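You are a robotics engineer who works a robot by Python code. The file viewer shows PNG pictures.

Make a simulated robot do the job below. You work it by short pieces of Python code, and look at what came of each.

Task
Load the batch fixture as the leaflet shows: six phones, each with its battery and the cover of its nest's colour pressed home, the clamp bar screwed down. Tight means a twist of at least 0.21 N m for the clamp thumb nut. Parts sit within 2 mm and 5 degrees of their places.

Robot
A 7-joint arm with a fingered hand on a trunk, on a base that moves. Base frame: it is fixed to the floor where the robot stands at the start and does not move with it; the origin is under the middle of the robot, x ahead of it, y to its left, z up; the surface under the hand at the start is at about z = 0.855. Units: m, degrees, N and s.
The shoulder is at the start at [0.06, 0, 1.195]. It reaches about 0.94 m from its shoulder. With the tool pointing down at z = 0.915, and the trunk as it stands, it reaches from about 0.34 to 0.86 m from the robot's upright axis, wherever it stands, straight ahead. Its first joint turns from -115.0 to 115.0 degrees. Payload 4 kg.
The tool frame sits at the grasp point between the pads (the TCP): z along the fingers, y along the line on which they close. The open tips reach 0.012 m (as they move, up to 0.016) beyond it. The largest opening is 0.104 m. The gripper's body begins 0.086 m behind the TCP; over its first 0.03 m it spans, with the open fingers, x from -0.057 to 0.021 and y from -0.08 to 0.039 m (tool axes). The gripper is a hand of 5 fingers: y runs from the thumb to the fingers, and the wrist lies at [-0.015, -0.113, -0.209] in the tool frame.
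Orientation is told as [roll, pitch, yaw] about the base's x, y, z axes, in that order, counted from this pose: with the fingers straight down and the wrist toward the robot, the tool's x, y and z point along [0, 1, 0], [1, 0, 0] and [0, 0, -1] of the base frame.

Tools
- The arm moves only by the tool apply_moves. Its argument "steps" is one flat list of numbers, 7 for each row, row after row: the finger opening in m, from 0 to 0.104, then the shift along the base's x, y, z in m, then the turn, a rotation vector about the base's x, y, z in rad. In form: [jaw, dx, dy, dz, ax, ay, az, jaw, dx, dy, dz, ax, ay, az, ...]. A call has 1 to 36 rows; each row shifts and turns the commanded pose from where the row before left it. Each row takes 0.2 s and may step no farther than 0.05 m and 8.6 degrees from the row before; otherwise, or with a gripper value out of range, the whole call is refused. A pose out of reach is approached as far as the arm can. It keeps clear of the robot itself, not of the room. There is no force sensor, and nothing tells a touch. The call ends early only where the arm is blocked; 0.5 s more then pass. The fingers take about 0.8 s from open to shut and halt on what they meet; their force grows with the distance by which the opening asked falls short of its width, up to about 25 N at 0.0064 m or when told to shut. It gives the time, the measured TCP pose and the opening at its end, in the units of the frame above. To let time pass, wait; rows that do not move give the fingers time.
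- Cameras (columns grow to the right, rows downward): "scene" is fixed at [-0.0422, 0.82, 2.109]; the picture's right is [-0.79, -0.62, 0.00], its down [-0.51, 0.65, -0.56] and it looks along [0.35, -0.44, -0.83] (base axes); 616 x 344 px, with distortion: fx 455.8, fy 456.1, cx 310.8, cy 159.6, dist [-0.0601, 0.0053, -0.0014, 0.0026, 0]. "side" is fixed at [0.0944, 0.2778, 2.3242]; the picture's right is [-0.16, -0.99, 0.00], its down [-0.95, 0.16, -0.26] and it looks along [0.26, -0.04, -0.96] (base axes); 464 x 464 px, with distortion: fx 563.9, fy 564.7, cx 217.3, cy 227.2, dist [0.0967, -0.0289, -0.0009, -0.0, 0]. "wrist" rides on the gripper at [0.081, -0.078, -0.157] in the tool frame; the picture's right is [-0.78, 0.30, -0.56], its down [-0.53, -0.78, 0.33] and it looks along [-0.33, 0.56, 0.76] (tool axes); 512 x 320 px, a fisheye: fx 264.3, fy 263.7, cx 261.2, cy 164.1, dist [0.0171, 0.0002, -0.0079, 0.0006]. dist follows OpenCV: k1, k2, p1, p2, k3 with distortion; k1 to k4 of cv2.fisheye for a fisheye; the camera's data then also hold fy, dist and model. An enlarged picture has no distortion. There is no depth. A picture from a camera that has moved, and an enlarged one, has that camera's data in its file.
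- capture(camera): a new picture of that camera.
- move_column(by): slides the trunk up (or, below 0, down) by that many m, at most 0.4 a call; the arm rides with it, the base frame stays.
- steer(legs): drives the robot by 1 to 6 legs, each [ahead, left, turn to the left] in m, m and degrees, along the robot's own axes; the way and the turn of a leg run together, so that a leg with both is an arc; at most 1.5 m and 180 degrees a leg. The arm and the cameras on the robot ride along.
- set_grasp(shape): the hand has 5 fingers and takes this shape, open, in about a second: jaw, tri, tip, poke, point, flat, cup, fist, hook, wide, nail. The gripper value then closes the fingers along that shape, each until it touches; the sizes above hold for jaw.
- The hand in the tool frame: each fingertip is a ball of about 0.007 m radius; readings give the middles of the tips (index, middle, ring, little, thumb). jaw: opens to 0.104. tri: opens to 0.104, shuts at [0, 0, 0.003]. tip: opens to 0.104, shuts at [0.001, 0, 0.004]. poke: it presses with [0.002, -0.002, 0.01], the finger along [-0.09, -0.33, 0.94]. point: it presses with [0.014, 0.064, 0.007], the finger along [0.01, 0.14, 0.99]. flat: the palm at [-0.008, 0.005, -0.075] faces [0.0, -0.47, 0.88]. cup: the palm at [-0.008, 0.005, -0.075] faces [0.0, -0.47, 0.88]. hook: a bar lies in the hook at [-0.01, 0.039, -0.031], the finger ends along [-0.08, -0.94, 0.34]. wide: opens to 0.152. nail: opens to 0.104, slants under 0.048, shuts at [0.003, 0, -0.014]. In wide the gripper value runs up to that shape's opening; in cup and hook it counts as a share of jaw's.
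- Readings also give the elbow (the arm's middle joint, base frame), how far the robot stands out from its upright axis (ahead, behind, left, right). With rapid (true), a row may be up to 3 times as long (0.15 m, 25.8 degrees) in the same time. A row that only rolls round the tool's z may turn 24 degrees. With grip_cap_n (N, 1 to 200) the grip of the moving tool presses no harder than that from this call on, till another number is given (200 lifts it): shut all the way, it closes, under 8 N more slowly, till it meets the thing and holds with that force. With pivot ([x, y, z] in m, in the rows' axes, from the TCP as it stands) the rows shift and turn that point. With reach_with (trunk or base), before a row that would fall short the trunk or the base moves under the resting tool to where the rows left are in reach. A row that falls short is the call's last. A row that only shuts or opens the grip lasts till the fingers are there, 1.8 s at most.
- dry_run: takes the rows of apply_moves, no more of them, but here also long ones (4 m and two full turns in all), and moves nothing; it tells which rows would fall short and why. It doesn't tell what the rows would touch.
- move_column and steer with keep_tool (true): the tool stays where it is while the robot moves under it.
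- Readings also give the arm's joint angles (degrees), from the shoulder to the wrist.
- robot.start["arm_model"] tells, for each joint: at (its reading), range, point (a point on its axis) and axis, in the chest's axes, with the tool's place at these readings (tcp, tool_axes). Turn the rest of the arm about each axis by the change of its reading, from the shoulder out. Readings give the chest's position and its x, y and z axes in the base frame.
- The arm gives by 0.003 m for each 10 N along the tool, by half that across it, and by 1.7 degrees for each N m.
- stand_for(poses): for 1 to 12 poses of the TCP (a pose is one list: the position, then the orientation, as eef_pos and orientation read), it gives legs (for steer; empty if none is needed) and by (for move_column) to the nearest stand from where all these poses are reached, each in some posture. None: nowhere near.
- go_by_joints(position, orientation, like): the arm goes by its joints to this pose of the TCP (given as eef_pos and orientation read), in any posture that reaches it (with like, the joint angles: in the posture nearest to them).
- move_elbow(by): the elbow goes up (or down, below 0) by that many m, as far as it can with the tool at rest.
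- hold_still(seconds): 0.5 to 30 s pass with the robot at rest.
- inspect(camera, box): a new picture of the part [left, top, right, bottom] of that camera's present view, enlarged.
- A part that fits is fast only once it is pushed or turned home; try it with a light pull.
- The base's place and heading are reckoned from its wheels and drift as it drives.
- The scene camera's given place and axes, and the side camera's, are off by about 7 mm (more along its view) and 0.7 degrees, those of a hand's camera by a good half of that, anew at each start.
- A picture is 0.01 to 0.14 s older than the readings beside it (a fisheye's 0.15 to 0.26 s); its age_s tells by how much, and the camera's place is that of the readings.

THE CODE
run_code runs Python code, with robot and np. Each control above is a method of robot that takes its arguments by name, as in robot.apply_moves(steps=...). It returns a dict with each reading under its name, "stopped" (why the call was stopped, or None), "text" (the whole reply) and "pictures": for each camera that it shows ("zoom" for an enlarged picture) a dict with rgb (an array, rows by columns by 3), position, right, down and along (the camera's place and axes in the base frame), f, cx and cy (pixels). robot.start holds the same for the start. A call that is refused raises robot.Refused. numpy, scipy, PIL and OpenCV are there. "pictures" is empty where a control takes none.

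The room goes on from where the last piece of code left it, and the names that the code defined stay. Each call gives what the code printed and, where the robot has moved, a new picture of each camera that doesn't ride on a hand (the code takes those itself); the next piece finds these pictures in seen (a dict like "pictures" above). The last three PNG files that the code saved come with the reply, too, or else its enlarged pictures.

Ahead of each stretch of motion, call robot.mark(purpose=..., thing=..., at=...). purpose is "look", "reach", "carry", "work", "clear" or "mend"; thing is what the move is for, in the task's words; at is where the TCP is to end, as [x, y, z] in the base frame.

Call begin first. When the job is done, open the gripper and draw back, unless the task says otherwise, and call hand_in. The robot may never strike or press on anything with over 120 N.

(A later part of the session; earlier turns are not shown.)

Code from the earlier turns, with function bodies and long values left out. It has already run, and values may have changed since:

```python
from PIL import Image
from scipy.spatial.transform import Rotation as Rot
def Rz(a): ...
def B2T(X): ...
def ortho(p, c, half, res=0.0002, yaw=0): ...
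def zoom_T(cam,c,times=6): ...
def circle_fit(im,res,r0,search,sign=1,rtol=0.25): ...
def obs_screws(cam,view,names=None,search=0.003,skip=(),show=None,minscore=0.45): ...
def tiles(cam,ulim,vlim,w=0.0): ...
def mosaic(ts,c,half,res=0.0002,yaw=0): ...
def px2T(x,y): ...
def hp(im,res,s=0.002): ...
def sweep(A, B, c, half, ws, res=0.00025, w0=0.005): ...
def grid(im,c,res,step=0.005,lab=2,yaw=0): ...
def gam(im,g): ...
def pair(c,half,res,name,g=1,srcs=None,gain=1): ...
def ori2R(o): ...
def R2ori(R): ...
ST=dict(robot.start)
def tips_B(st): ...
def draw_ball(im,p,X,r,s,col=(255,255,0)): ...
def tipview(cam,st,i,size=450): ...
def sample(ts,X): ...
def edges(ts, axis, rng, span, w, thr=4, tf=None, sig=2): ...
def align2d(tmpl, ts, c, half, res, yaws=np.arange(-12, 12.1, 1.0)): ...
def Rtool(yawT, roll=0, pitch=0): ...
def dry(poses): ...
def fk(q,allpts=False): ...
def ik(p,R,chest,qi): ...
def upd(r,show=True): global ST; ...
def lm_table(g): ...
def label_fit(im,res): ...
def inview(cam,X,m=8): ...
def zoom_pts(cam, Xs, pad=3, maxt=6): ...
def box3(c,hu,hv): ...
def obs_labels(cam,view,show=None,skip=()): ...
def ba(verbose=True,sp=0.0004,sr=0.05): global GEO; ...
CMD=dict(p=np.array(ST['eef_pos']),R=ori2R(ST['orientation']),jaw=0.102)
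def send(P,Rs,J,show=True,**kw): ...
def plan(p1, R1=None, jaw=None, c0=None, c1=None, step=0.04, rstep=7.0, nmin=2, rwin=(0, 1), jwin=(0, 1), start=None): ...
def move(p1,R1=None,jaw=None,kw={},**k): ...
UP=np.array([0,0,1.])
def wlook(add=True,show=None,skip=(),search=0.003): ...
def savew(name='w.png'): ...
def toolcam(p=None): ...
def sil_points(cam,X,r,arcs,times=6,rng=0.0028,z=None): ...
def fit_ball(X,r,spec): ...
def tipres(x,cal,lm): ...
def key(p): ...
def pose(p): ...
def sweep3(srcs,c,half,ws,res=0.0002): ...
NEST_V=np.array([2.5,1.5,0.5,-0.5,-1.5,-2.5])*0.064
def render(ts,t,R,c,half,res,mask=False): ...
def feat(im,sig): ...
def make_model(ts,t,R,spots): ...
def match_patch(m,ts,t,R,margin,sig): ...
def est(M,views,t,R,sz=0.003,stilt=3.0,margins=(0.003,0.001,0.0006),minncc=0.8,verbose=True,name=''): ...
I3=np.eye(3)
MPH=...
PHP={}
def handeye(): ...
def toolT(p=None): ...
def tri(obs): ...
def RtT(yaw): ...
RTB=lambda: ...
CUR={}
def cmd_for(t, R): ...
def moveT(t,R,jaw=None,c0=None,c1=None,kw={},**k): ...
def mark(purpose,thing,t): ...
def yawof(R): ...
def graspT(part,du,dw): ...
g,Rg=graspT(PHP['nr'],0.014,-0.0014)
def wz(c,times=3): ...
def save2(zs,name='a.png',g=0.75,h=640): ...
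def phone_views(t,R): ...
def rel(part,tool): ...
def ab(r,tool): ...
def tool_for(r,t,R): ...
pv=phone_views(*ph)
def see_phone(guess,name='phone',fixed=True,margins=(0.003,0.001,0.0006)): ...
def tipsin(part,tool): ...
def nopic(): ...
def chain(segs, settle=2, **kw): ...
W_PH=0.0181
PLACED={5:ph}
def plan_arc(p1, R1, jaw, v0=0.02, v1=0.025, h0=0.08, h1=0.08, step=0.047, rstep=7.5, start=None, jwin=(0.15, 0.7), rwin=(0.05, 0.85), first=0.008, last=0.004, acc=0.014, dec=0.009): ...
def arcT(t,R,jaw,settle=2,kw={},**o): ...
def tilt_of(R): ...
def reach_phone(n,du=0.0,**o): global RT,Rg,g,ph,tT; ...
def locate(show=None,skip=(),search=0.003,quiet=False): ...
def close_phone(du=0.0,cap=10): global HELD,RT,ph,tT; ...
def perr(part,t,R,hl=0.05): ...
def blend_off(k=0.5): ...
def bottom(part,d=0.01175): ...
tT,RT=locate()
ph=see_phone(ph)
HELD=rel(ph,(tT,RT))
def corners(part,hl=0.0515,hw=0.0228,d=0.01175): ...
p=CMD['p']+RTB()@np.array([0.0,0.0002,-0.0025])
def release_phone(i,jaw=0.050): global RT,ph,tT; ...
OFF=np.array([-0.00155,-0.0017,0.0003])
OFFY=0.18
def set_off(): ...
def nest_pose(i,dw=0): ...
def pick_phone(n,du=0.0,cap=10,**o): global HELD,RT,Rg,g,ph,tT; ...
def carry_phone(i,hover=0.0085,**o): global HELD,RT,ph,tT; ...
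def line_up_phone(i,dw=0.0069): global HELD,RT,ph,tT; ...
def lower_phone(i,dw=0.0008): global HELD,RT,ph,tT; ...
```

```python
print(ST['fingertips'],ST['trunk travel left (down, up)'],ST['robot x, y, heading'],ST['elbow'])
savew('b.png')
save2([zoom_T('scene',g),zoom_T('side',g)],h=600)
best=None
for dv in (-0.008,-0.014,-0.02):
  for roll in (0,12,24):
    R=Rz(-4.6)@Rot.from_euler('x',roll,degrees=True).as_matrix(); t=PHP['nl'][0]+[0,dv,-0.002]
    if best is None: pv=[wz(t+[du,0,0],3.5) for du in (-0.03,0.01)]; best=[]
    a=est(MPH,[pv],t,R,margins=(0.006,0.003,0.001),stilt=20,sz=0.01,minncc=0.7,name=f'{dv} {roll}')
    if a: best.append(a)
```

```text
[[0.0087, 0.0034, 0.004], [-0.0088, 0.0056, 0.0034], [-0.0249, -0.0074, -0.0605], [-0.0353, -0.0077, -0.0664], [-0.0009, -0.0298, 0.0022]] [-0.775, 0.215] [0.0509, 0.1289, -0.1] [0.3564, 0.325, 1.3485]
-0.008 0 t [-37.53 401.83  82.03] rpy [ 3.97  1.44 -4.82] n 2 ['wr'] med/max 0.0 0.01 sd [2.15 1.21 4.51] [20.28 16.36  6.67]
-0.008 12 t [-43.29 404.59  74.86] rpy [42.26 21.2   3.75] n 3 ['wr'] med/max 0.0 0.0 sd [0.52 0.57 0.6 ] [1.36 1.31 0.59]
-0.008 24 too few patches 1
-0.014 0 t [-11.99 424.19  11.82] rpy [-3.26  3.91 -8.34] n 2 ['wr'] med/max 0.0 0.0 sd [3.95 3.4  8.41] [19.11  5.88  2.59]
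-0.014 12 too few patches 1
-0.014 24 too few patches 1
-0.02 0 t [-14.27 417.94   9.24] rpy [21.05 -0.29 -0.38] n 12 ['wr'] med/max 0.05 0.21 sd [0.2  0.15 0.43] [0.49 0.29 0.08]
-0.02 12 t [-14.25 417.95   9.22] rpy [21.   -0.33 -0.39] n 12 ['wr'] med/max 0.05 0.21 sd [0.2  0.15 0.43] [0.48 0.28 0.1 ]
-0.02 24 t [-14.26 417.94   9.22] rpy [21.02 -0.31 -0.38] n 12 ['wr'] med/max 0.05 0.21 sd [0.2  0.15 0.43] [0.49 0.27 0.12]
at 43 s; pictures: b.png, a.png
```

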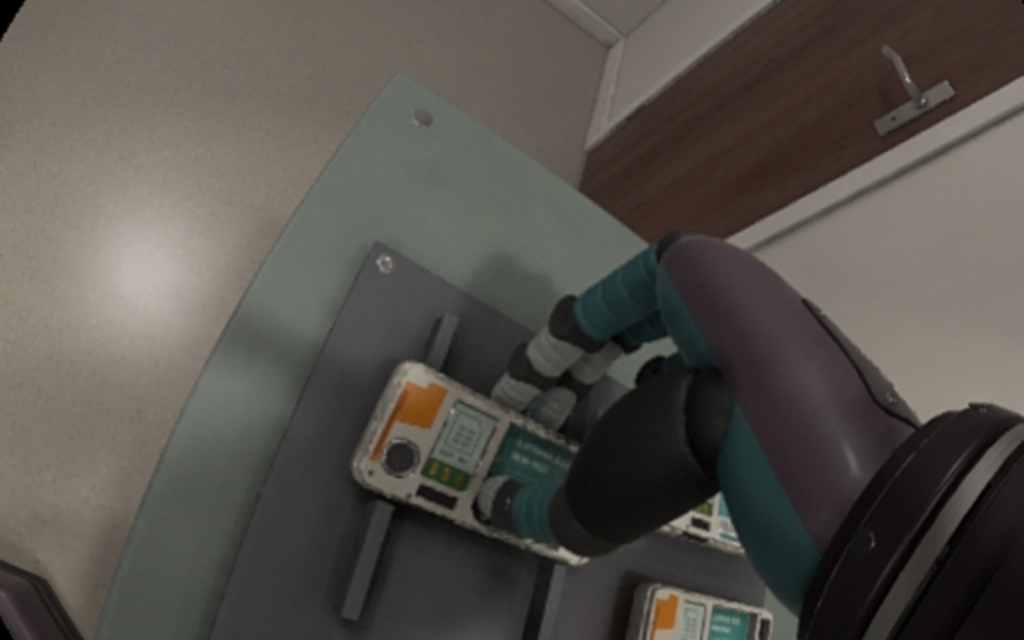

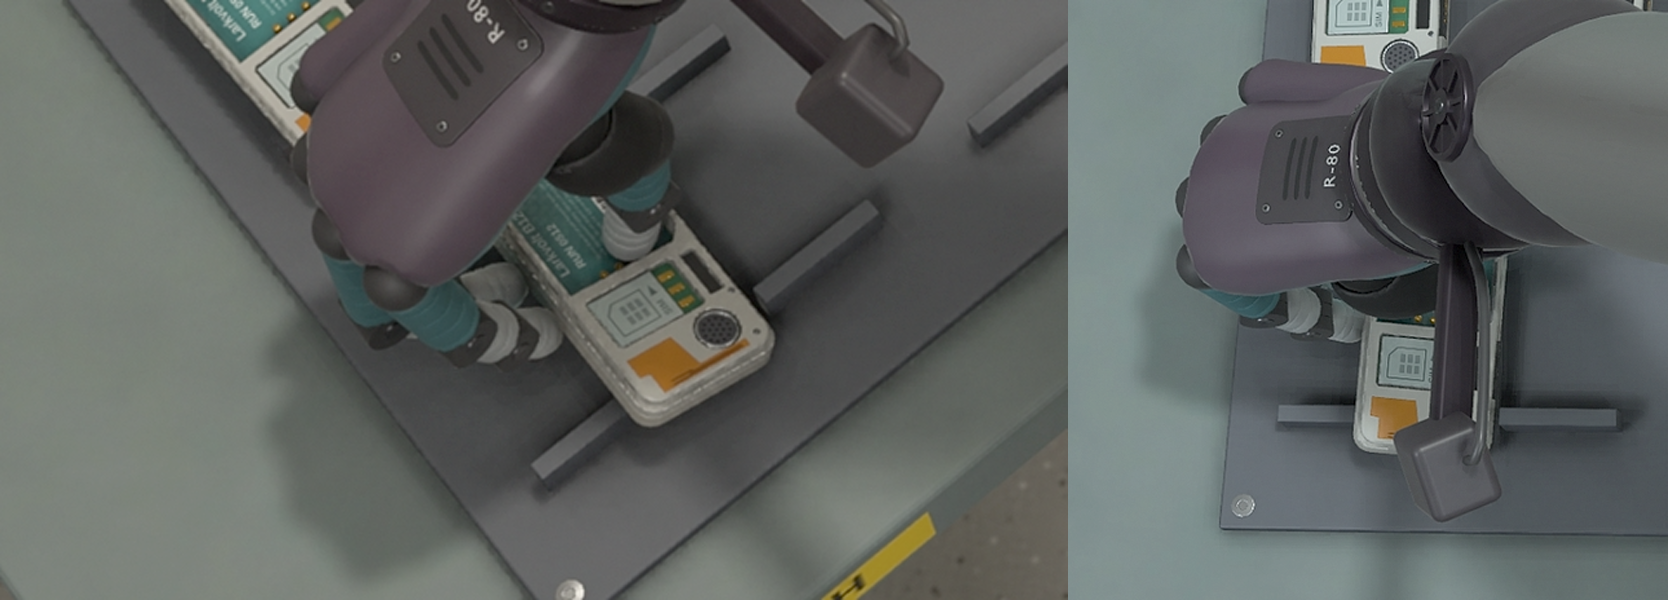

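```python
ph=best[-1]
zs=[zoom_T('side',(-0.045,0.40,0.002)),zoom_T('side',(-0.045,0.33,0.002))]; zc=[zoom_T('scene',(-0.045,0.40,0.002))]
print('side',edges(zs,1,(265,490),(-47,-43),2.0,thr=10))
print('scene',edges(zc,1,(330,490),(-47,-43),2.0,thr=6))
print('u',edges(zs,0,(-55,25),(290,310),2.0,thr=8))
ph=est(MPH,[pv,[zoom_T('scene',ph[0])]],*ph,stilt=10,name='phone'); tipsin(ph,(tT,RT))
print(corners(ph)*1e3)
Image.fromarray(grid(gam(mosaic(zs,(-0.03,0.39,0.002),(0.05,0.11),0.00015),0.7),(-0.03,0.39),0.00015)).save('a.png')
```

```text
side [(395.55, 15), (396.85, 20), (398.2, 98), (399.2, -101), (400.5, 28), (402.15, -21), (403.1, 82), (404.25, -136), (405.1, 23), (414.55, 37), (415.4, -35), (418.4, -10), (419.0, 138), (419.85, -19), (438.8, 24), (440.8, 11), (441.65, -69), (443.0, 63), (444.05, -161), (444.85, 24), (486.15, -20), (486.85, 17)]
scene [(390.45, -6), (392.1, -7), (397.7, 99), (398.65, -24), (399.65, 16), (405.6, -11), (407.4, -17), (408.2, 9), (408.95, -9), (410.1, -7), (411.85, 14), (413.55, 21), (419.7, -29), (433.1, 51), (435.85, -27), (437.65, 35), (438.35, -21), (439.7, -16), (441.25, -72), (489.6, -19)]
u [(-54.4, 94), (-53.55, -8), (-49.0, -38)]
phone t [-15.1  417.25  10.9 ] rpy [21.67  1.12  0.02] n 22 ['sc', 'wr'] med/max 0.17 0.59 sd [0.06 0.04 0.15] [0.36 0.11 0.06]
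tips in part [array([ -6.5,  24.8, -14.3]), array([ 11.1,  25.8, -13.7]), array([ 0.2, -6. ,  0.1])] 0.0145
[[-66.6492 442.7607   9.4083]
 [-66.9621 400.3838  -7.4281]
 [ 36.3311 442.8004   7.3944]
 [ 36.0182 400.4235  -9.442 ]]
at 43 s; pictures: a.png
```

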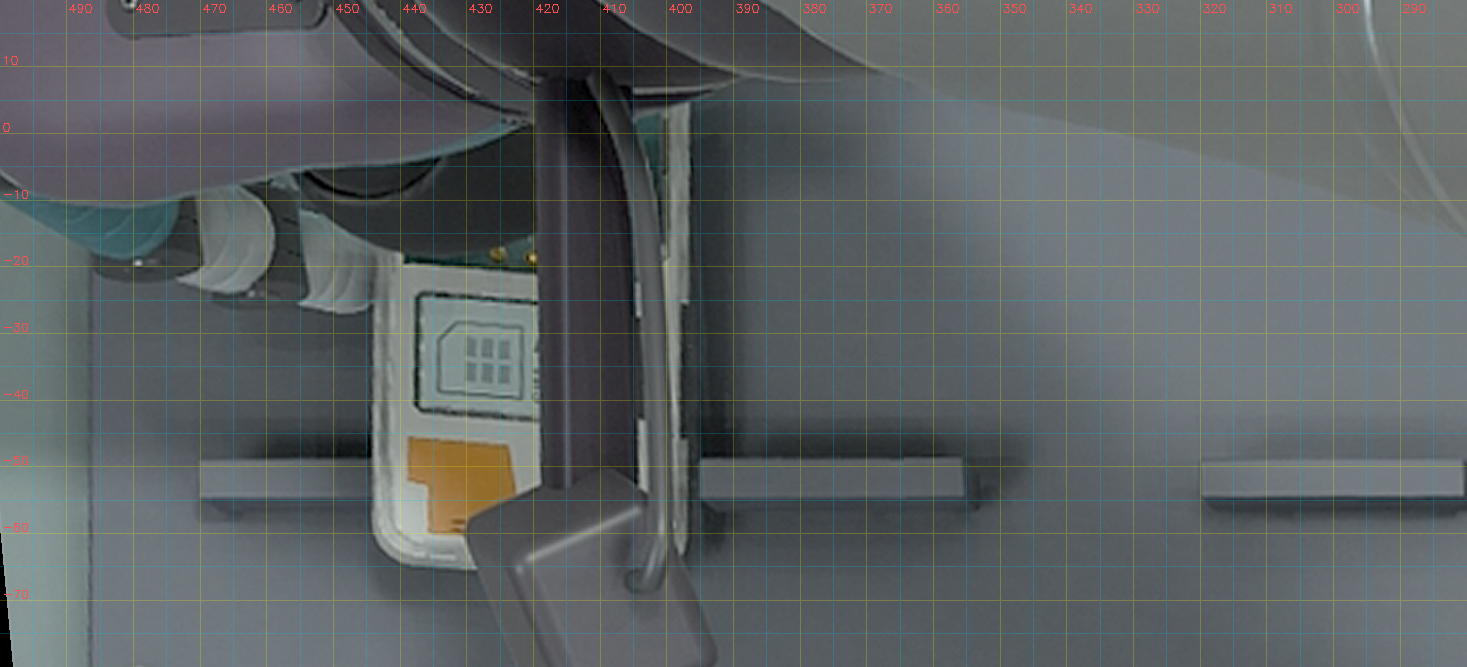

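```python
THUMB=np.array([0.0003,-0.0323,0.0032])
def tcp_for_thumb(X,yaw=90): return np.array(X)-RtT(yaw)@THUMB
set_off(); mark('mend','tipped phone',tcp_for_thumb([-0.008,0.4265,0.021]))
t0=CUR['t'].copy()
chain([(t0+[0,0,0.007],RtT(85.4),0.03,dict(nmin=2)),(tcp_for_thumb([-0.007,0.4255,0.0215]),RtT(90),0.051,dict(nmin=3))],settle=4)
tT,RT=locate()
pv=[wz(ph[0]+[du,0,0],3.5) for du in (-0.03,0.01)]
ph=est(MPH,[pv,[zoom_T('scene',ph[0])]],*ph,stilt=10,name='phone'); tipsin(ph,(tT,RT))
save2([wz(ph[0],3),zoom_T('scene',ph[0])])
```

```text
t 46.1 rows 9 T [ -4.6379 459.1525  24.192 ] err [ 0.5121 -0.3475 -0.208 ] rot [ 0.0995 -0.2002  0.0797] w 0.0494 q [-39.8, 65.1, 7.9, 69.9, 46.2, 21.2, -79.2]
view 23 Pnl  res 0.01 d [-0.8  1.1  0.4] [0.01 0.01 0.  ] 
 tool [ -7.02 458.71  24.65] [-0.2  -0.11 89.96] tool-cmd [-1.87 -0.79  0.25] [-0.2  -0.11  0.14]
phone t [-16.34 416.    10.15] rpy [19.58 -0.11  0.08] n 22 ['sc', 'wr'] med/max 0.1 0.31 sd [0.05 0.04 0.12] [0.31 0.13 0.08]
tips in part [array([  0.8,  74.4, -15.4]), array([ 18.2,  75.1, -15. ]), array([ 9. , 13.1,  7.5])] 0.0494
at 46 s; pictures: scene, side, a.png
```

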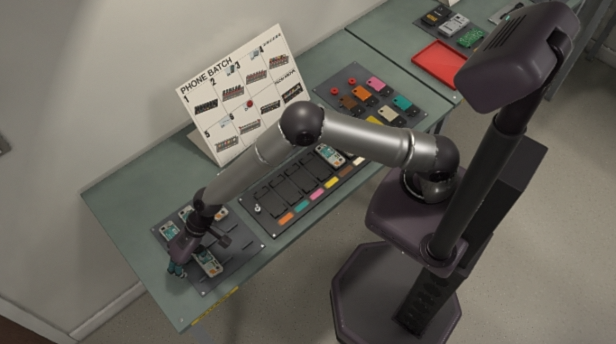

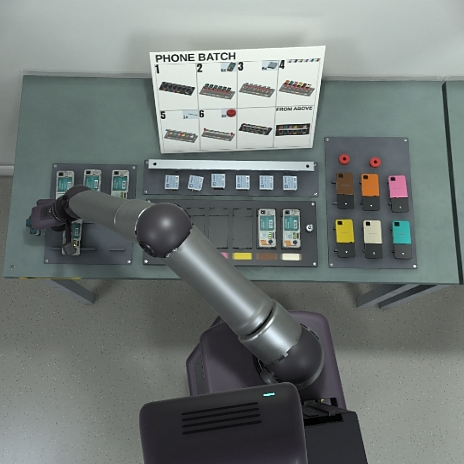

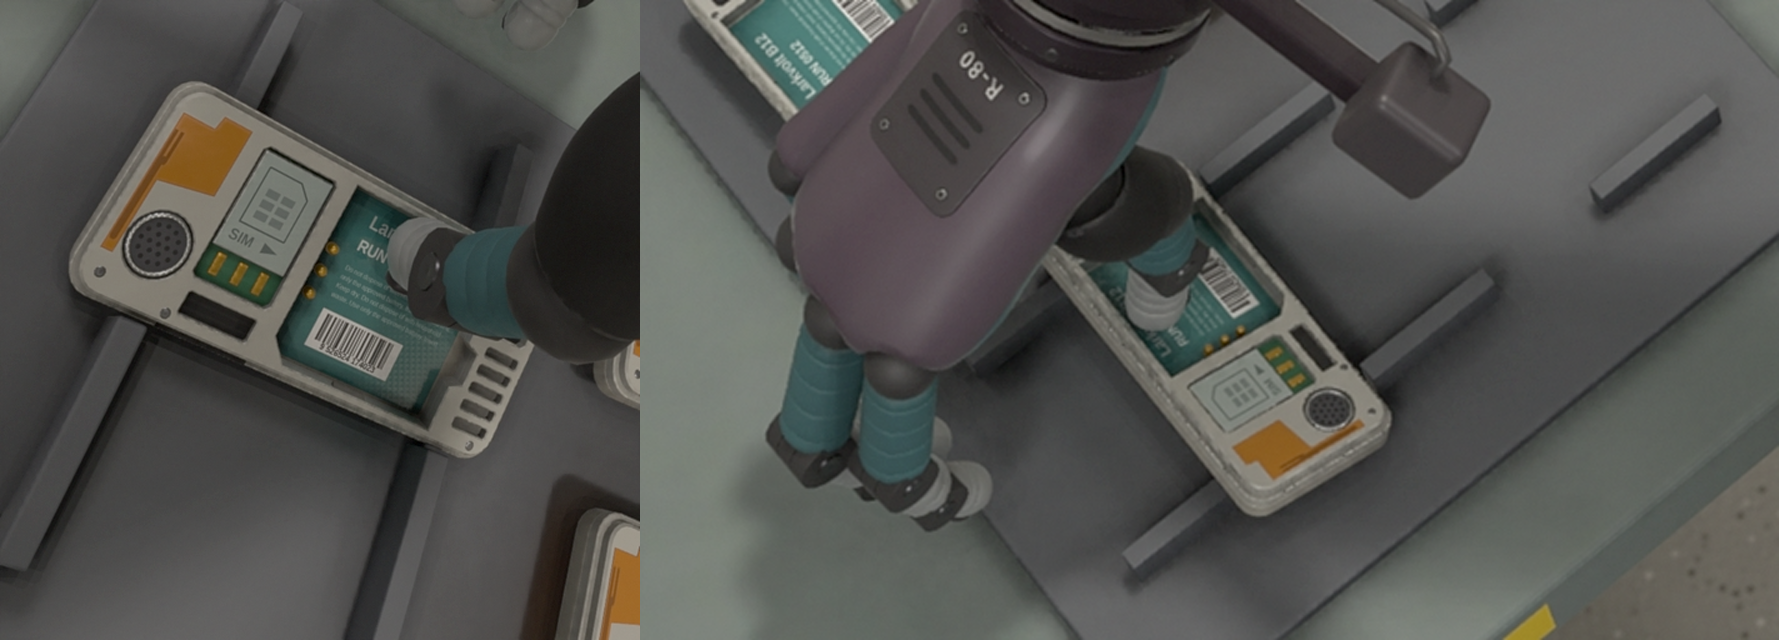

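```python
mark('mend','tipped phone',tcp_for_thumb([-0.007,0.438,0.0147]))
chain([(tcp_for_thumb([-0.007,0.4262,0.0147]),RtT(90),0.051,dict(nmin=3)),(tcp_for_thumb([-0.007,0.438,0.0147]),RtT(90),0.051,dict(nmin=5))],settle=3)
tT,RT=locate()
pv=[wz(ph[0]+[du,0.008,0],3.5) for du in (-0.03,0.01)]; sv=[zoom_T('scene',ph[0])]
cands=[est(MPH,[pv,sv],np.array([-0.0163,v,w_]),Rot.from_euler('x',ro,degrees=True).as_matrix(),margins=(0.005,0.002,0.0008),stilt=20,sz=0.01,name=f'{v} {ro}') for v,w_,ro in ((0.4255,0.0138,0),(0.4265,0.012,26))]
save2([wz(ph[0],3),sv[0]])
```

```text
t 48.8 rows 11 T [ -6.0203 471.3946  19.992 ] err [-1.1864  0.3048  2.3378] rot [-0.2884 -0.2966  0.1391] w 0.0481 q [-42.0, 66.9, 5.8, 66.3, 45.2, 22.8, -76.0]
view 24 Pnl  res 0.0 d [-0.4 -0.1 -0.1] [-0.  0.  0.] 
 tool [ -6.84 470.29  19.7 ] [-0.2   0.26 90.09] tool-cmd [-2.01 -0.79  2.05] [-0.4   0.15  0.23]
0.4255 0 t [-16.3  427.91  14.2 ] rpy [ 0.24 -0.12  2.59] n 21 ['sc', 'wr'] med/max 0.1 0.45 sd [0.05 0.05 0.12] [0.38 0.14 0.08]
0.4265 26 t [-16.3  427.91  14.2 ] rpy [ 0.25 -0.12  2.6 ] n 21 ['sc', 'wr'] med/max 0.1 0.45 sd [0.05 0.05 0.12] [0.38 0.13 0.09]
at 49 s; pictures: scene, side, a.png
```

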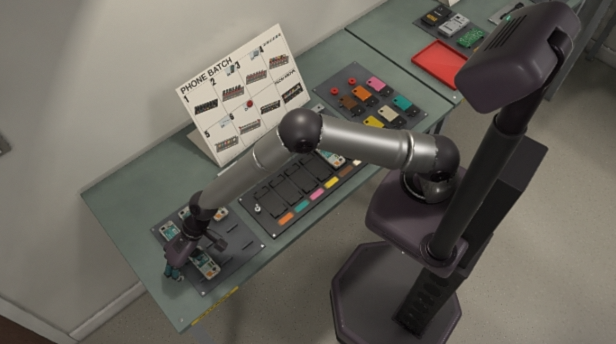

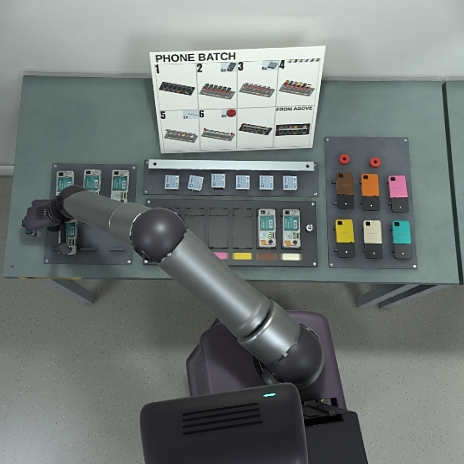

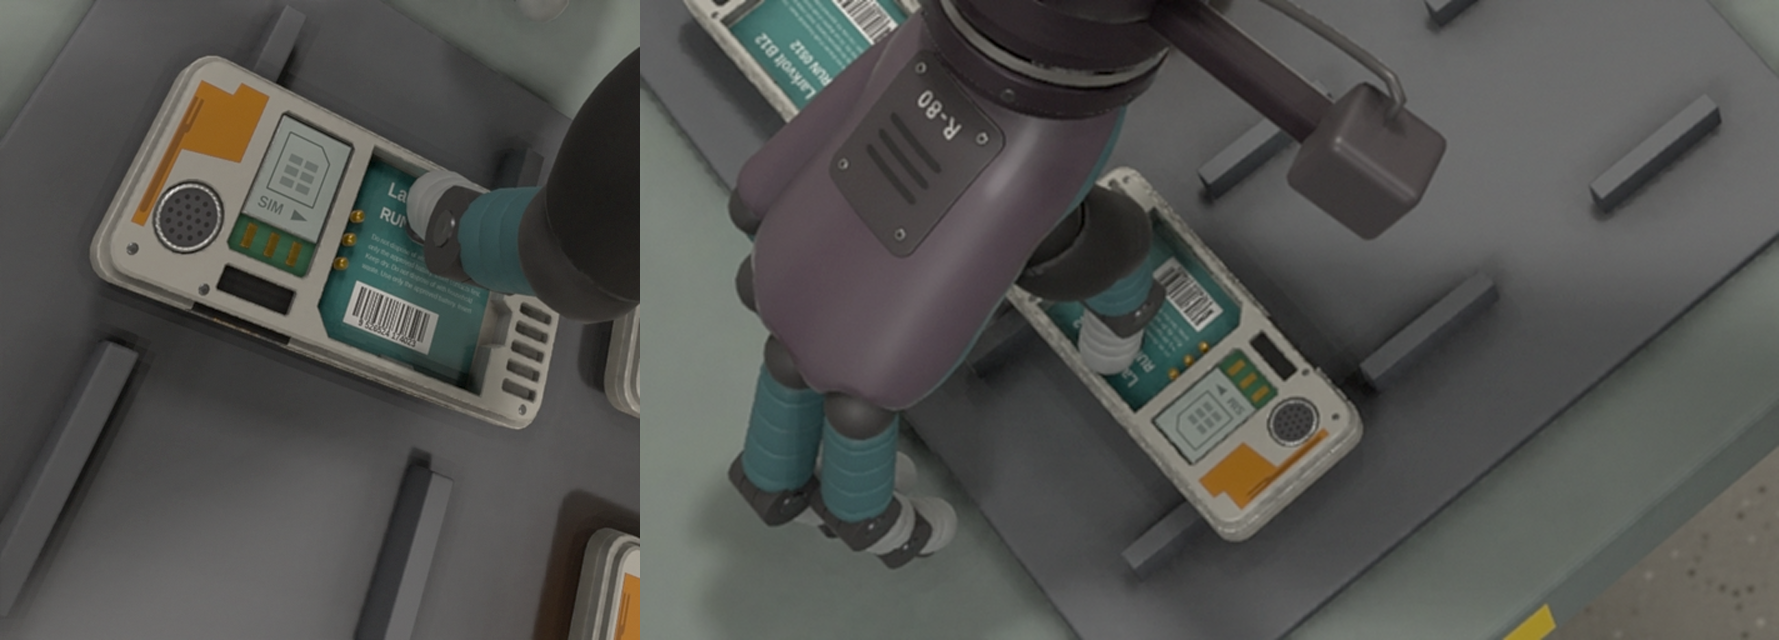

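```python
set_off(); mark('mend','phone back on its ribs',tcp_for_thumb([-0.008,0.459,0.0153]))
chain([(tcp_for_thumb([-0.008,0.459,0.0153]),RtT(90),0.051,dict(nmin=6)),(tcp_for_thumb([-0.008,0.458,0.027]),RtT(90),0.051,dict(nmin=2)),
       (np.array([-0.015,0.449,0.032]),RtT(92),0.064,dict(nmin=4,c0=[0,-0.005,0.008],c1=[0,0.005,0.006]))],settle=4)
tT,RT=locate()
t=np.array([-0.0165,0.449,0.0138]); pv=phone_views(t,I3); sv=[zoom_T('scene',t)]
cands=[est(MPH,[pv,sv],t,Rz(y),margins=(0.005,0.002,0.0008),name=f'{y}') for y in (2,6)]
save2([wz(t,3),sv[0]])
```

```text
t 52.2 rows 16 T [-14.2844 450.3006  31.292 ] err [-0.8344 -0.3994 -0.408 ] rot [-0.1976 -0.1061 -0.3199] w 0.0616 q [-39.0, 63.1, 9.0, 72.7, 45.3, 21.3, -80.3]
view 25 Pnl  res 0.01 d [-0.2  0.7  0.3] [0.01 0.   0.  ] 
 tool [-15.52 450.05  30.87] [-0.06  0.26 91.72] tool-cmd [-2.07 -0.65 -0.83] [-0.06  0.26 -0.1 ]
2 t [-17.48 444.21  14.41] rpy [0.2  0.45 5.62] n 29 ['sc', 'wr'] med/max 0.09 0.31 sd [0.04 0.04 0.09] [0.22 0.08 0.05]
6 t [-17.48 444.21  14.4 ] rpy [0.21 0.45 5.62] n 29 ['sc', 'wr'] med/max 0.09 0.31 sd [0.04 0.04 0.09] [0.22 0.09 0.05]
at 52 s; pictures: scene, side, a.png
```

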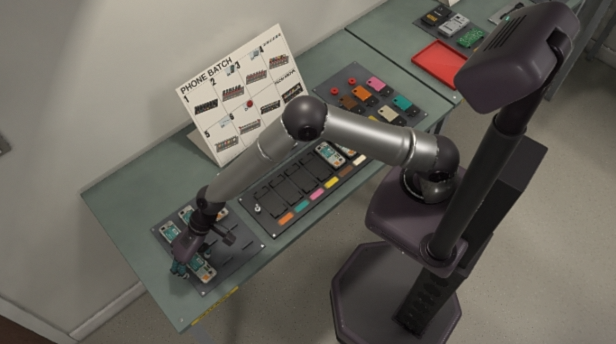

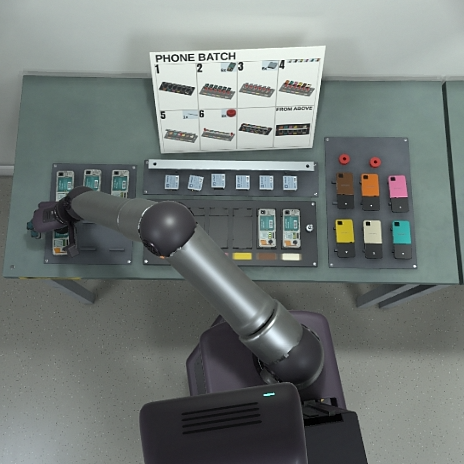

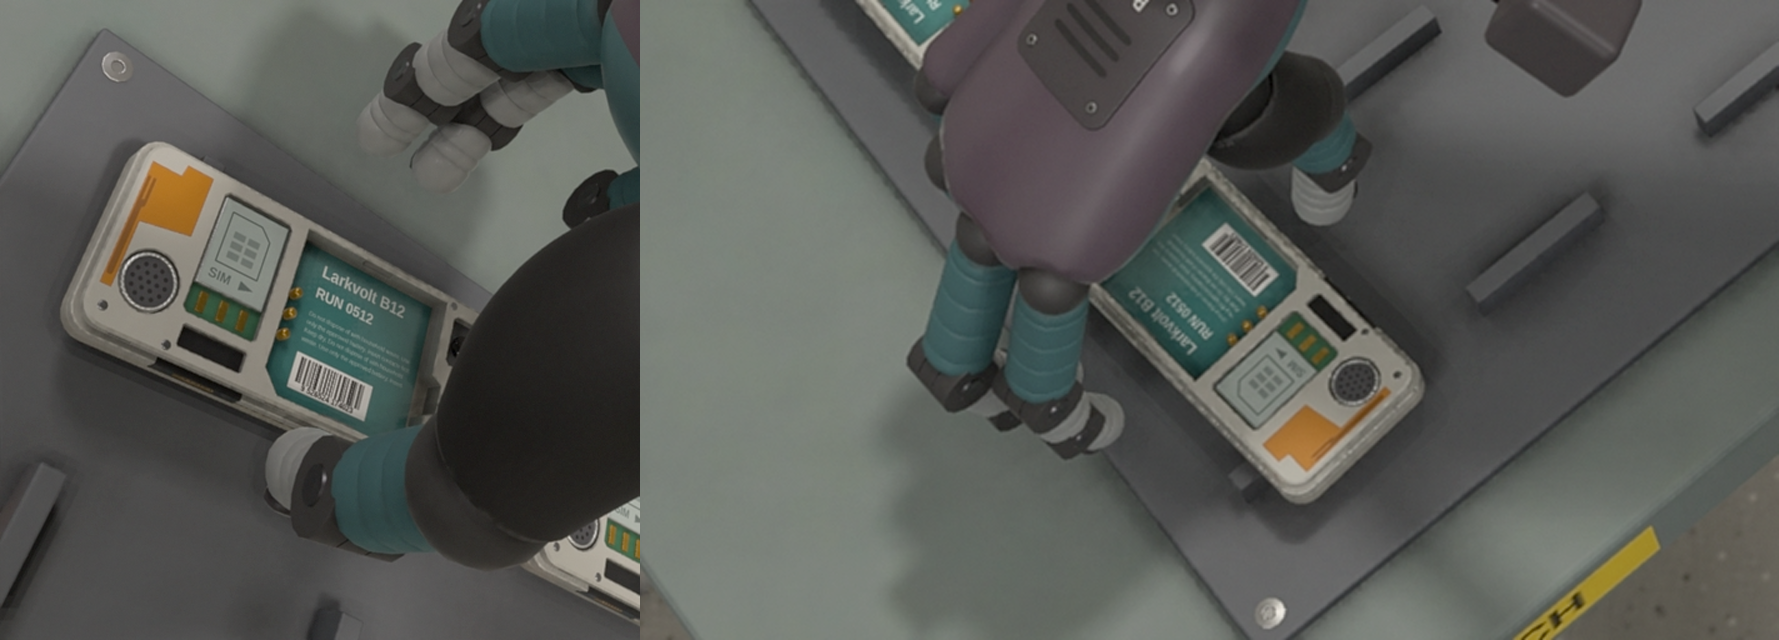

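```python
ph=cands[0]
def grip_phone(du=0.0,jaw=0.058,cap=10):
    global g,Rg,ph,tT,RT,HELD
    y=yawof(ph[1]); g=ph[0]+Rz(y)@np.array([du,0.0003,-0.0045]); Rg=RtT(90+y); mark('reach','phone',g)
    p,Rb=cmd_for(g,Rg); d=(p-CMD['p'])*[1,1,0]
    P,Rs,J=plan(p,Rb,jaw,c0=d*0.8-UP*0.002,c1=UP*0.012,step=0.009,rwin=(0,0.5),jwin=(0,0.5))
    send(P+[p]*3,Rs+[Rb]*3,J+[jaw,jaw,0.0],grip_cap_n=cap)
    tT,RT=locate(); ph=see_phone(ph,fixed=False); HELD=rel(ph,(tT,RT)); tipsin(ph,(tT,RT))
grip_phone()
save2([wz(ph[0],3),zoom_T('scene',ph[0])])
```

```text
t 55.1 rows 7 T [-17.0722 444.6501  11.292 ] err [-1.6296 -0.5107  0.5573] rot [ 0.1356  0.055  -0.2188] w 0.0373 q [-36.8, 65.9, 11.2, 72.0, 47.1, 22.3, -87.8]
view 26 Pnl  res 0.01 d [-0.6 -0.  -0.1] [-0.  0.  0.] 
 tool [-17.99 443.37  11.5 ] [ 0.09 -0.34 95.51] tool-cmd [-2.54 -1.79  0.76] [ 0.03 -0.08 -0.21]
phone t [-17.17 443.02  14.44] rpy [ 0.19 -0.08  5.02] n 15 ['wr'] med/max 0.03 0.05 sd [0.08 0.12 0.2 ] [0.17 0.14 0.08]
tips in part [array([-8.6, 26.1, -6.6]), array([ 6.7, 26.2, -6.9]), array([ -0.4, -28.5,  -6.5])] 0.0373
at 55 s; pictures: scene, side, a.png
```

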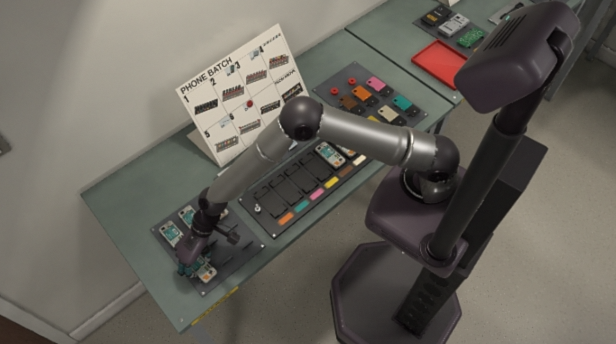

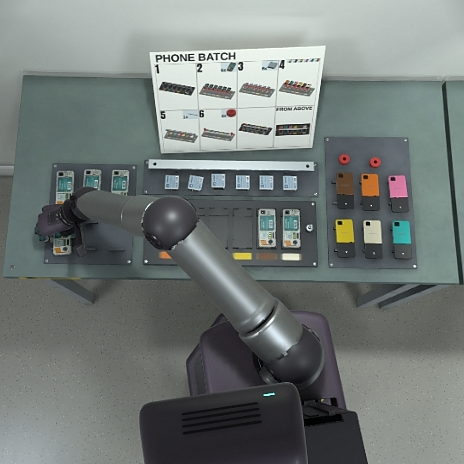

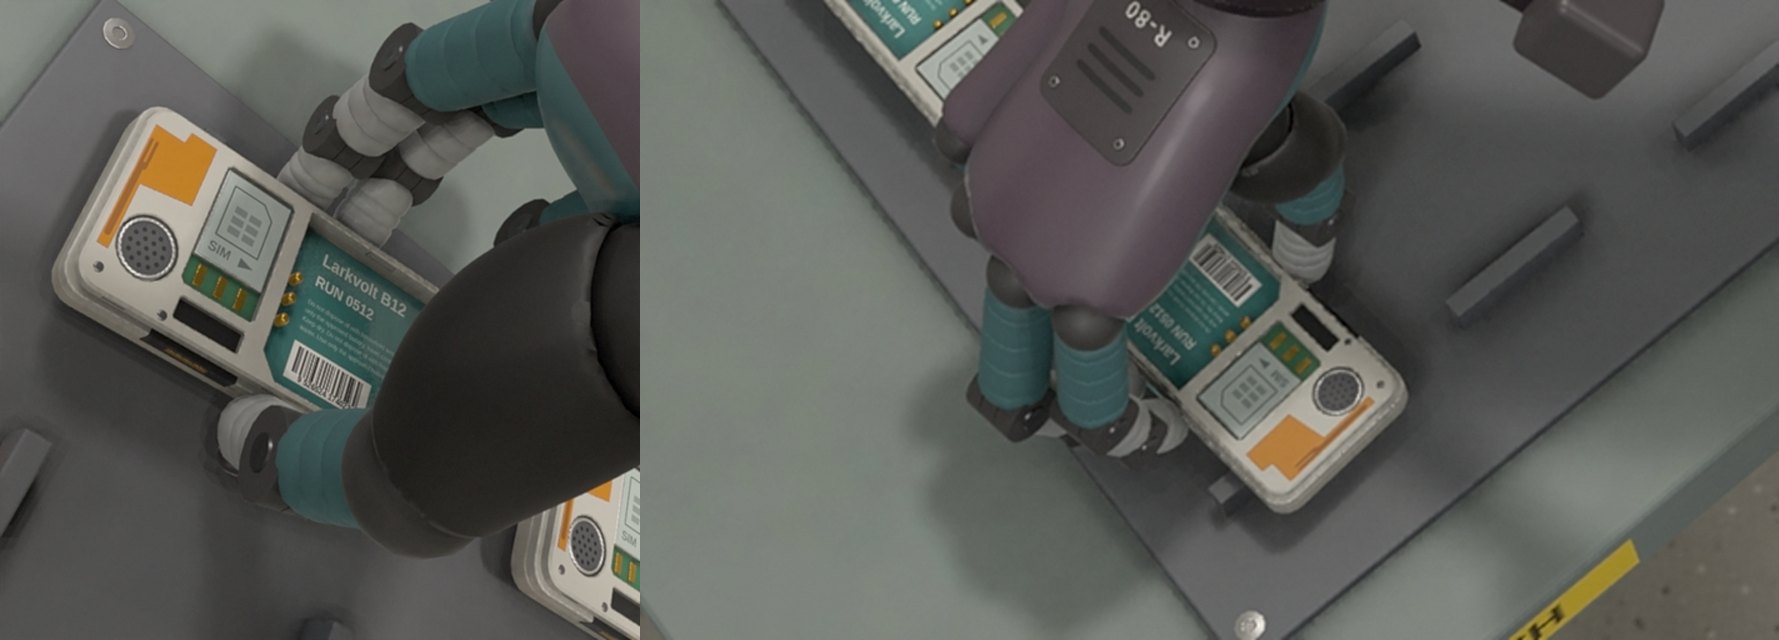

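```python
p=CMD['p']-UP*0.002
send([CMD['p'],p,p,p],[CMD['R']]*4,[0.049,0.049,0.049,0.0],grip_cap_n=10)
tT,RT=locate(); ph=see_phone(ph,fixed=False); HELD=rel(ph,(tT,RT)); tipsin(ph,(tT,RT)); print(HELD[0]*1e3)
if HELD[0][2]<-0.004:
    carry_phone(3,v0=0.02,v1=0.012,h0=0.07,h1=0.05)
nopic()
```

```text
t 57.5 rows 4 T [-17.9905 444.0873   8.892 ] err [-2.5479 -1.0734  0.1573] rot [ 0.1454 -0.0445 -0.2194] w 0.0419 q [-36.7, 66.3, 11.4, 71.8, 47.1, 22.2, -88.0]
view 27 Pnl  res 0.01 d [-0.9  0.2 -0. ] [0.   0.01 0.  ] 
 tool [-17.66 444.58   8.03] [ 0.09 -0.43 95.69] tool-cmd [-2.22 -0.58 -0.7 ] [ 0.03 -0.17 -0.03]
phone t [-16.83 444.58  13.28] rpy [ 0.29 -0.05  5.96] n 15 ['wr'] med/max 0.03 0.05 sd [0.08 0.12 0.2 ] [0.16 0.14 0.08]
tips in part [array([-9.8, 26.9, -9.2]), array([ 7.1, 26.7, -8.8]), array([ -1.8, -27.6,  -7.9])] 0.0419
[-0.8251 -0.0389 -5.2464]
t 62.3 rows 20 T [  9.6951 -31.8521  20.192 ] err [-1.0675 -1.4579 -0.8637] rot [ 0.2585 -0.0378  0.3496] w 0.0402 q [34.6, 50.6, 22.3, 117.4, 45.4, 28.3, -142.1]
view 28 Ffl Fnl L4  res 0.05 d [-0.8 -0.7  0.9] [0.01 0.01 0.02] 
 tool [  9.33 -33.58  20.78] [ 0.04 -0.24 89.97] tool-cmd [-1.43 -3.19 -0.28] [-0.09 -0.1   0.42]
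phone t [ 10.71 -33.76  26.04] rpy [-0.19  0.11 -0.26] n 32 ['sc', 'si', 'wr'] med/max 0.09 0.37 sd [0.03 0.03 0.06] [0.17 0.06 0.05]
tips in part [array([-9.6, 28. , -9.4]), array([ 6.7, 27. , -9. ]), array([ -2.1, -27.5,  -8.1])] 0.0402
error (array([ 0.6551, -1.6089, -0.5624]), np.float64(-0.25531870742113344), np.float64(1.8316590133112811))
at 62 s; pictures: scene, side, a.png
```

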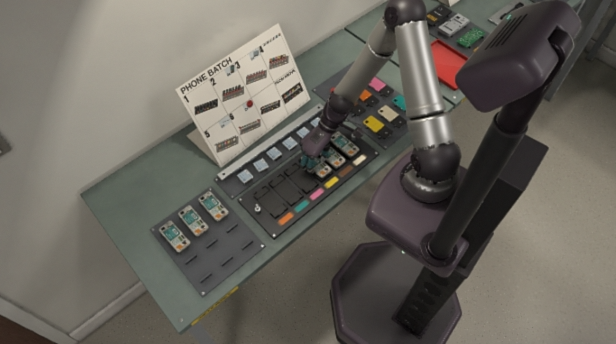

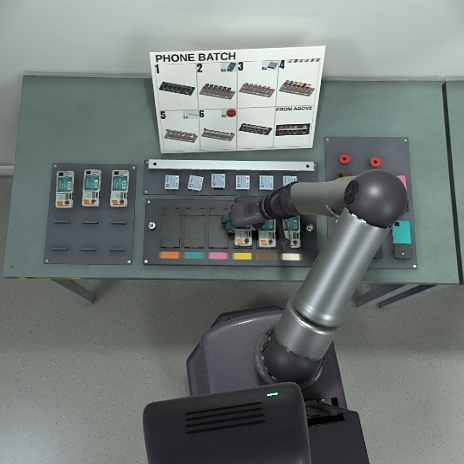

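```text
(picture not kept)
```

```python
def blend_off(k=1.0):
    o=CUR['t']-B2T(CUR['cp']); CUR['t']=CUR['t']+k*(OFF-o)*[0.5,1,0.7]
blend_off(0.9)
line_up_phone(3)
nopic()
```

```text
t 63.5 rows 6 T [  8.5771 -31.8403  19.692 ] err [-1.5925 -1.728   0.0398] rot [0.0637 0.0677 0.0947] w 0.0402 q [34.7, 50.7, 22.5, 117.6, 45.5, 27.9, -142.3]
view 29 Ffl Fnl L0 L1 L2 L3 L4  res 0.06 d [-0.2  0.1 -0.1] [ 0.02  0.01 -0.  ] 
 tool [  8.2  -31.83  19.33] [ 0.07 -0.23 89.99] tool-cmd [-1.97 -1.71 -0.32] [0.03 0.11 0.18]
phone t [  9.56 -32.06  24.63] rpy [-0.09  0.3  -0.15] n 32 ['sc', 'si', 'wr'] med/max 0.07 0.42 sd [0.03 0.03 0.06] [0.17 0.06 0.05]
error (array([-0.4903,  0.0887, -0.3654]), np.float64(-0.14821935069562622), np.float64(0.218032743329168))
at 64 s; pictures: scene, side, a.png
```

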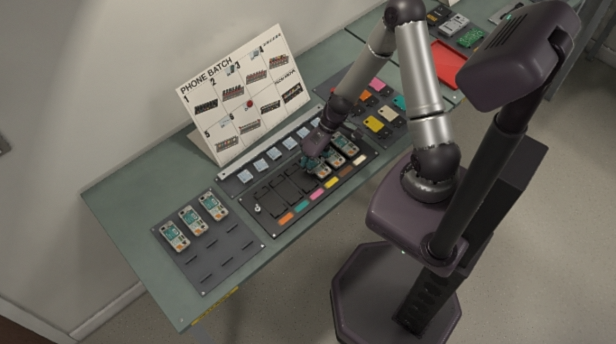

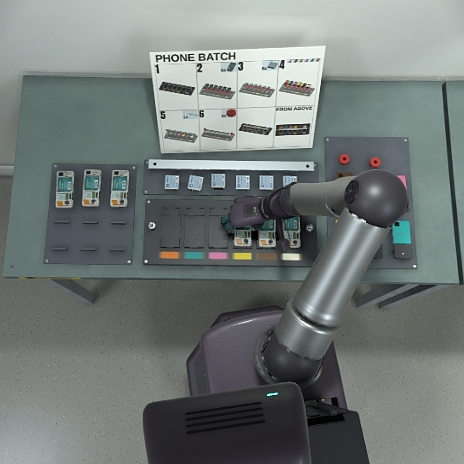

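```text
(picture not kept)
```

```python
def seated(ph,tol=0.0017): return ph is not None and ph[0][2]<W_PH+tol and np.abs(tilt_of(ph[1])[:2]).max()<1.5
lower_phone(3)
if seated(ph): release_phone(3)
save2([wz(ph[0],3),zoom_T('scene',ph[0])],h=450)
```

```text
t 65.0 rows 7 T [  9.118  -31.4435  15.492 ] err [-1.5689 -1.2476  1.581 ] rot [ 0.3696 -0.0351 -0.0561] w 0.0408 q [35.6, 51.9, 23.0, 117.4, 45.7, 27.4, -143.5]
view 30 Ffl Fnl L0 L1 L2 L3 L4  res 0.15 d [0.3 0.6 0.2] [-0.01  0.08 -0.05] 
 tool [  8.36 -32.21  14.52] [-0.24 -0.65 89.98] tool-cmd [-2.33 -2.02  0.61] [ 0.02 -0.22  0.02]
phone t [  9.54 -32.66  20.23] rpy [0.39 0.02 0.12] n 32 ['sc', 'si', 'wr'] med/max 0.05 0.4 sd [0.03 0.03 0.06] [0.18 0.06 0.05]
tips in part [array([-9.2, 28.3, -9.9]), array([ 7.1, 27.2, -9.4]), array([ -2. , -27.3,  -8.4])] 0.0408
at 65 s; pictures: scene, side, a.png
```

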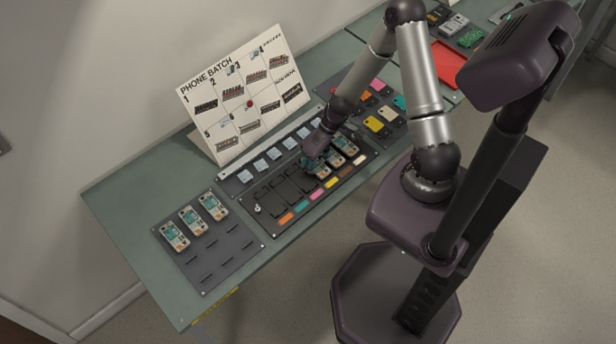

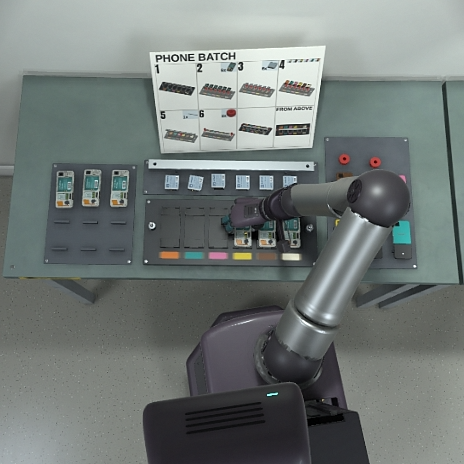

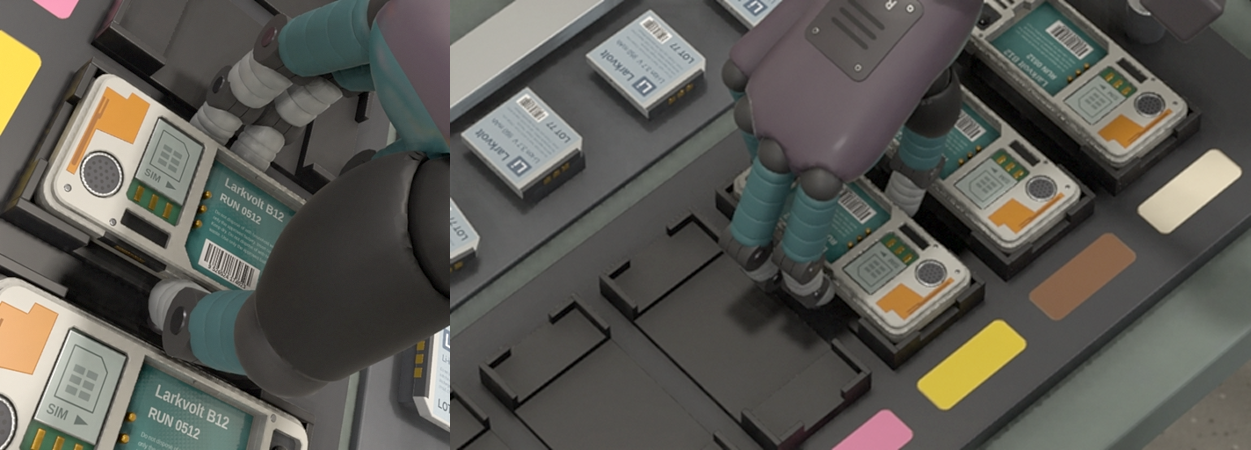

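```python
release_phone(3)
assert seated(ph,0.0006)
OFF_N=np.array([-0.0017,-0.0017,0.0002]); OFF_P=np.array([-0.002,-0.0011,0.0002])
def hover_phone(n,du=0.0,jaw=0.057,**o):
    global g,Rg,ph,tT,RT,OFF
    t,R=PHP[n]; y=yawof(R); g=np.r_[t[:2],0.0138]+Rz(y)@np.array([du,0.0002,-0.0045]); Rg=RtT(90+y); OFF=OFF_P; set_off()
    mark('reach','phone',g)
    arcT(g+[0,0,0.02],Rg,jaw,settle=3,**o)
    tT,RT=locate(); ph=see_phone(PHP[n],fixed=False); tipsin(ph,(tT,RT)); print('phone known at',t*1e3)
def down_and_grip(cap=10):
    global ph,tT,RT,HELD,OFF
    set_off(); p,Rb=cmd_for(g,Rg); jaw=CMD['jaw']
    P,Rs,J=plan(p,Rb,jaw,step=0.008)
    send(P+[p]*3,Rs+[Rb]*3,J+[jaw,jaw,0.0],grip_cap_n=cap)
    tT,RT=locate(); ph=see_phone(ph,fixed=False); HELD=rel(ph,(tT,RT)); tipsin(ph,(tT,RT)); print('held',HELD[0]*1e3); OFF=OFF_N
hover_phone('fl',v0=0.025,v1=0.012,h0=0.07,h1=0.05)
save2([wz(ph[0],3),zoom_T('scene',ph[0])],h=450)
```

```text
t 66.6 rows 3 T [  9.1011 -31.3449  15.292 ] err [-1.5858 -1.149   1.381 ] rot [ 0.2698  0.065  -0.0551] w 0.049 q [35.5, 51.9, 23.0, 117.4, 45.6, 27.3, -143.5]
view 31 Ffl Fnl L0 L1 L2 L3 L4  res 0.09 d [0.2 0.4 0.2] [ 0.    0.06 -0.03] 
 tool [  8.38 -32.35  14.38] [-0.24 -0.6  90.  ] tool-cmd [-2.31 -2.16  0.47] [ 0.02 -0.17  0.04]
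released t [  9.75 -32.6   18.19] rpy [0.31 0.17 0.08] n 31 ['sc', 'si', 'wr'] med/max 0.05 0.37 sd [0.03 0.03 0.06] [0.16 0.06 0.05]
t 71.2 rows 19 T [110.3664 445.7375  30.592 ] err [-1.2675 -1.337   1.492 ] rot [ 0.0934  0.2049 -0.1986] w 0.0555 q [-32.2, 75.0, 6.5, 46.8, 35.8, 38.6, -74.3]
view 32 Pnl  res 0.01 d [-0.7 -0.3  0.1] [-0.    0.01  0.01] 
 tool [110.68 445.39  30.3 ] [ 0.16 -0.14 92.12] tool-cmd [-0.95 -1.68  1.2 ] [ 0.16 -0.14 -0.08]
phone t [110.34 445.26  15.26] rpy [ 0.12 -0.23  2.32] n 13 ['wr'] med/max 0.03 0.08 sd [0.09 0.13 0.24] [0.2  0.17 0.09]
tips in part [array([-8.1, 35.3, 11. ]), array([ 9.6, 34.9, 11.2]), array([ -0.2, -36. ,  11.5])] 0.0555
phone known at [109.6423 445.7746  13.934 ]
at 71 s; pictures: scene, side, a.png
```

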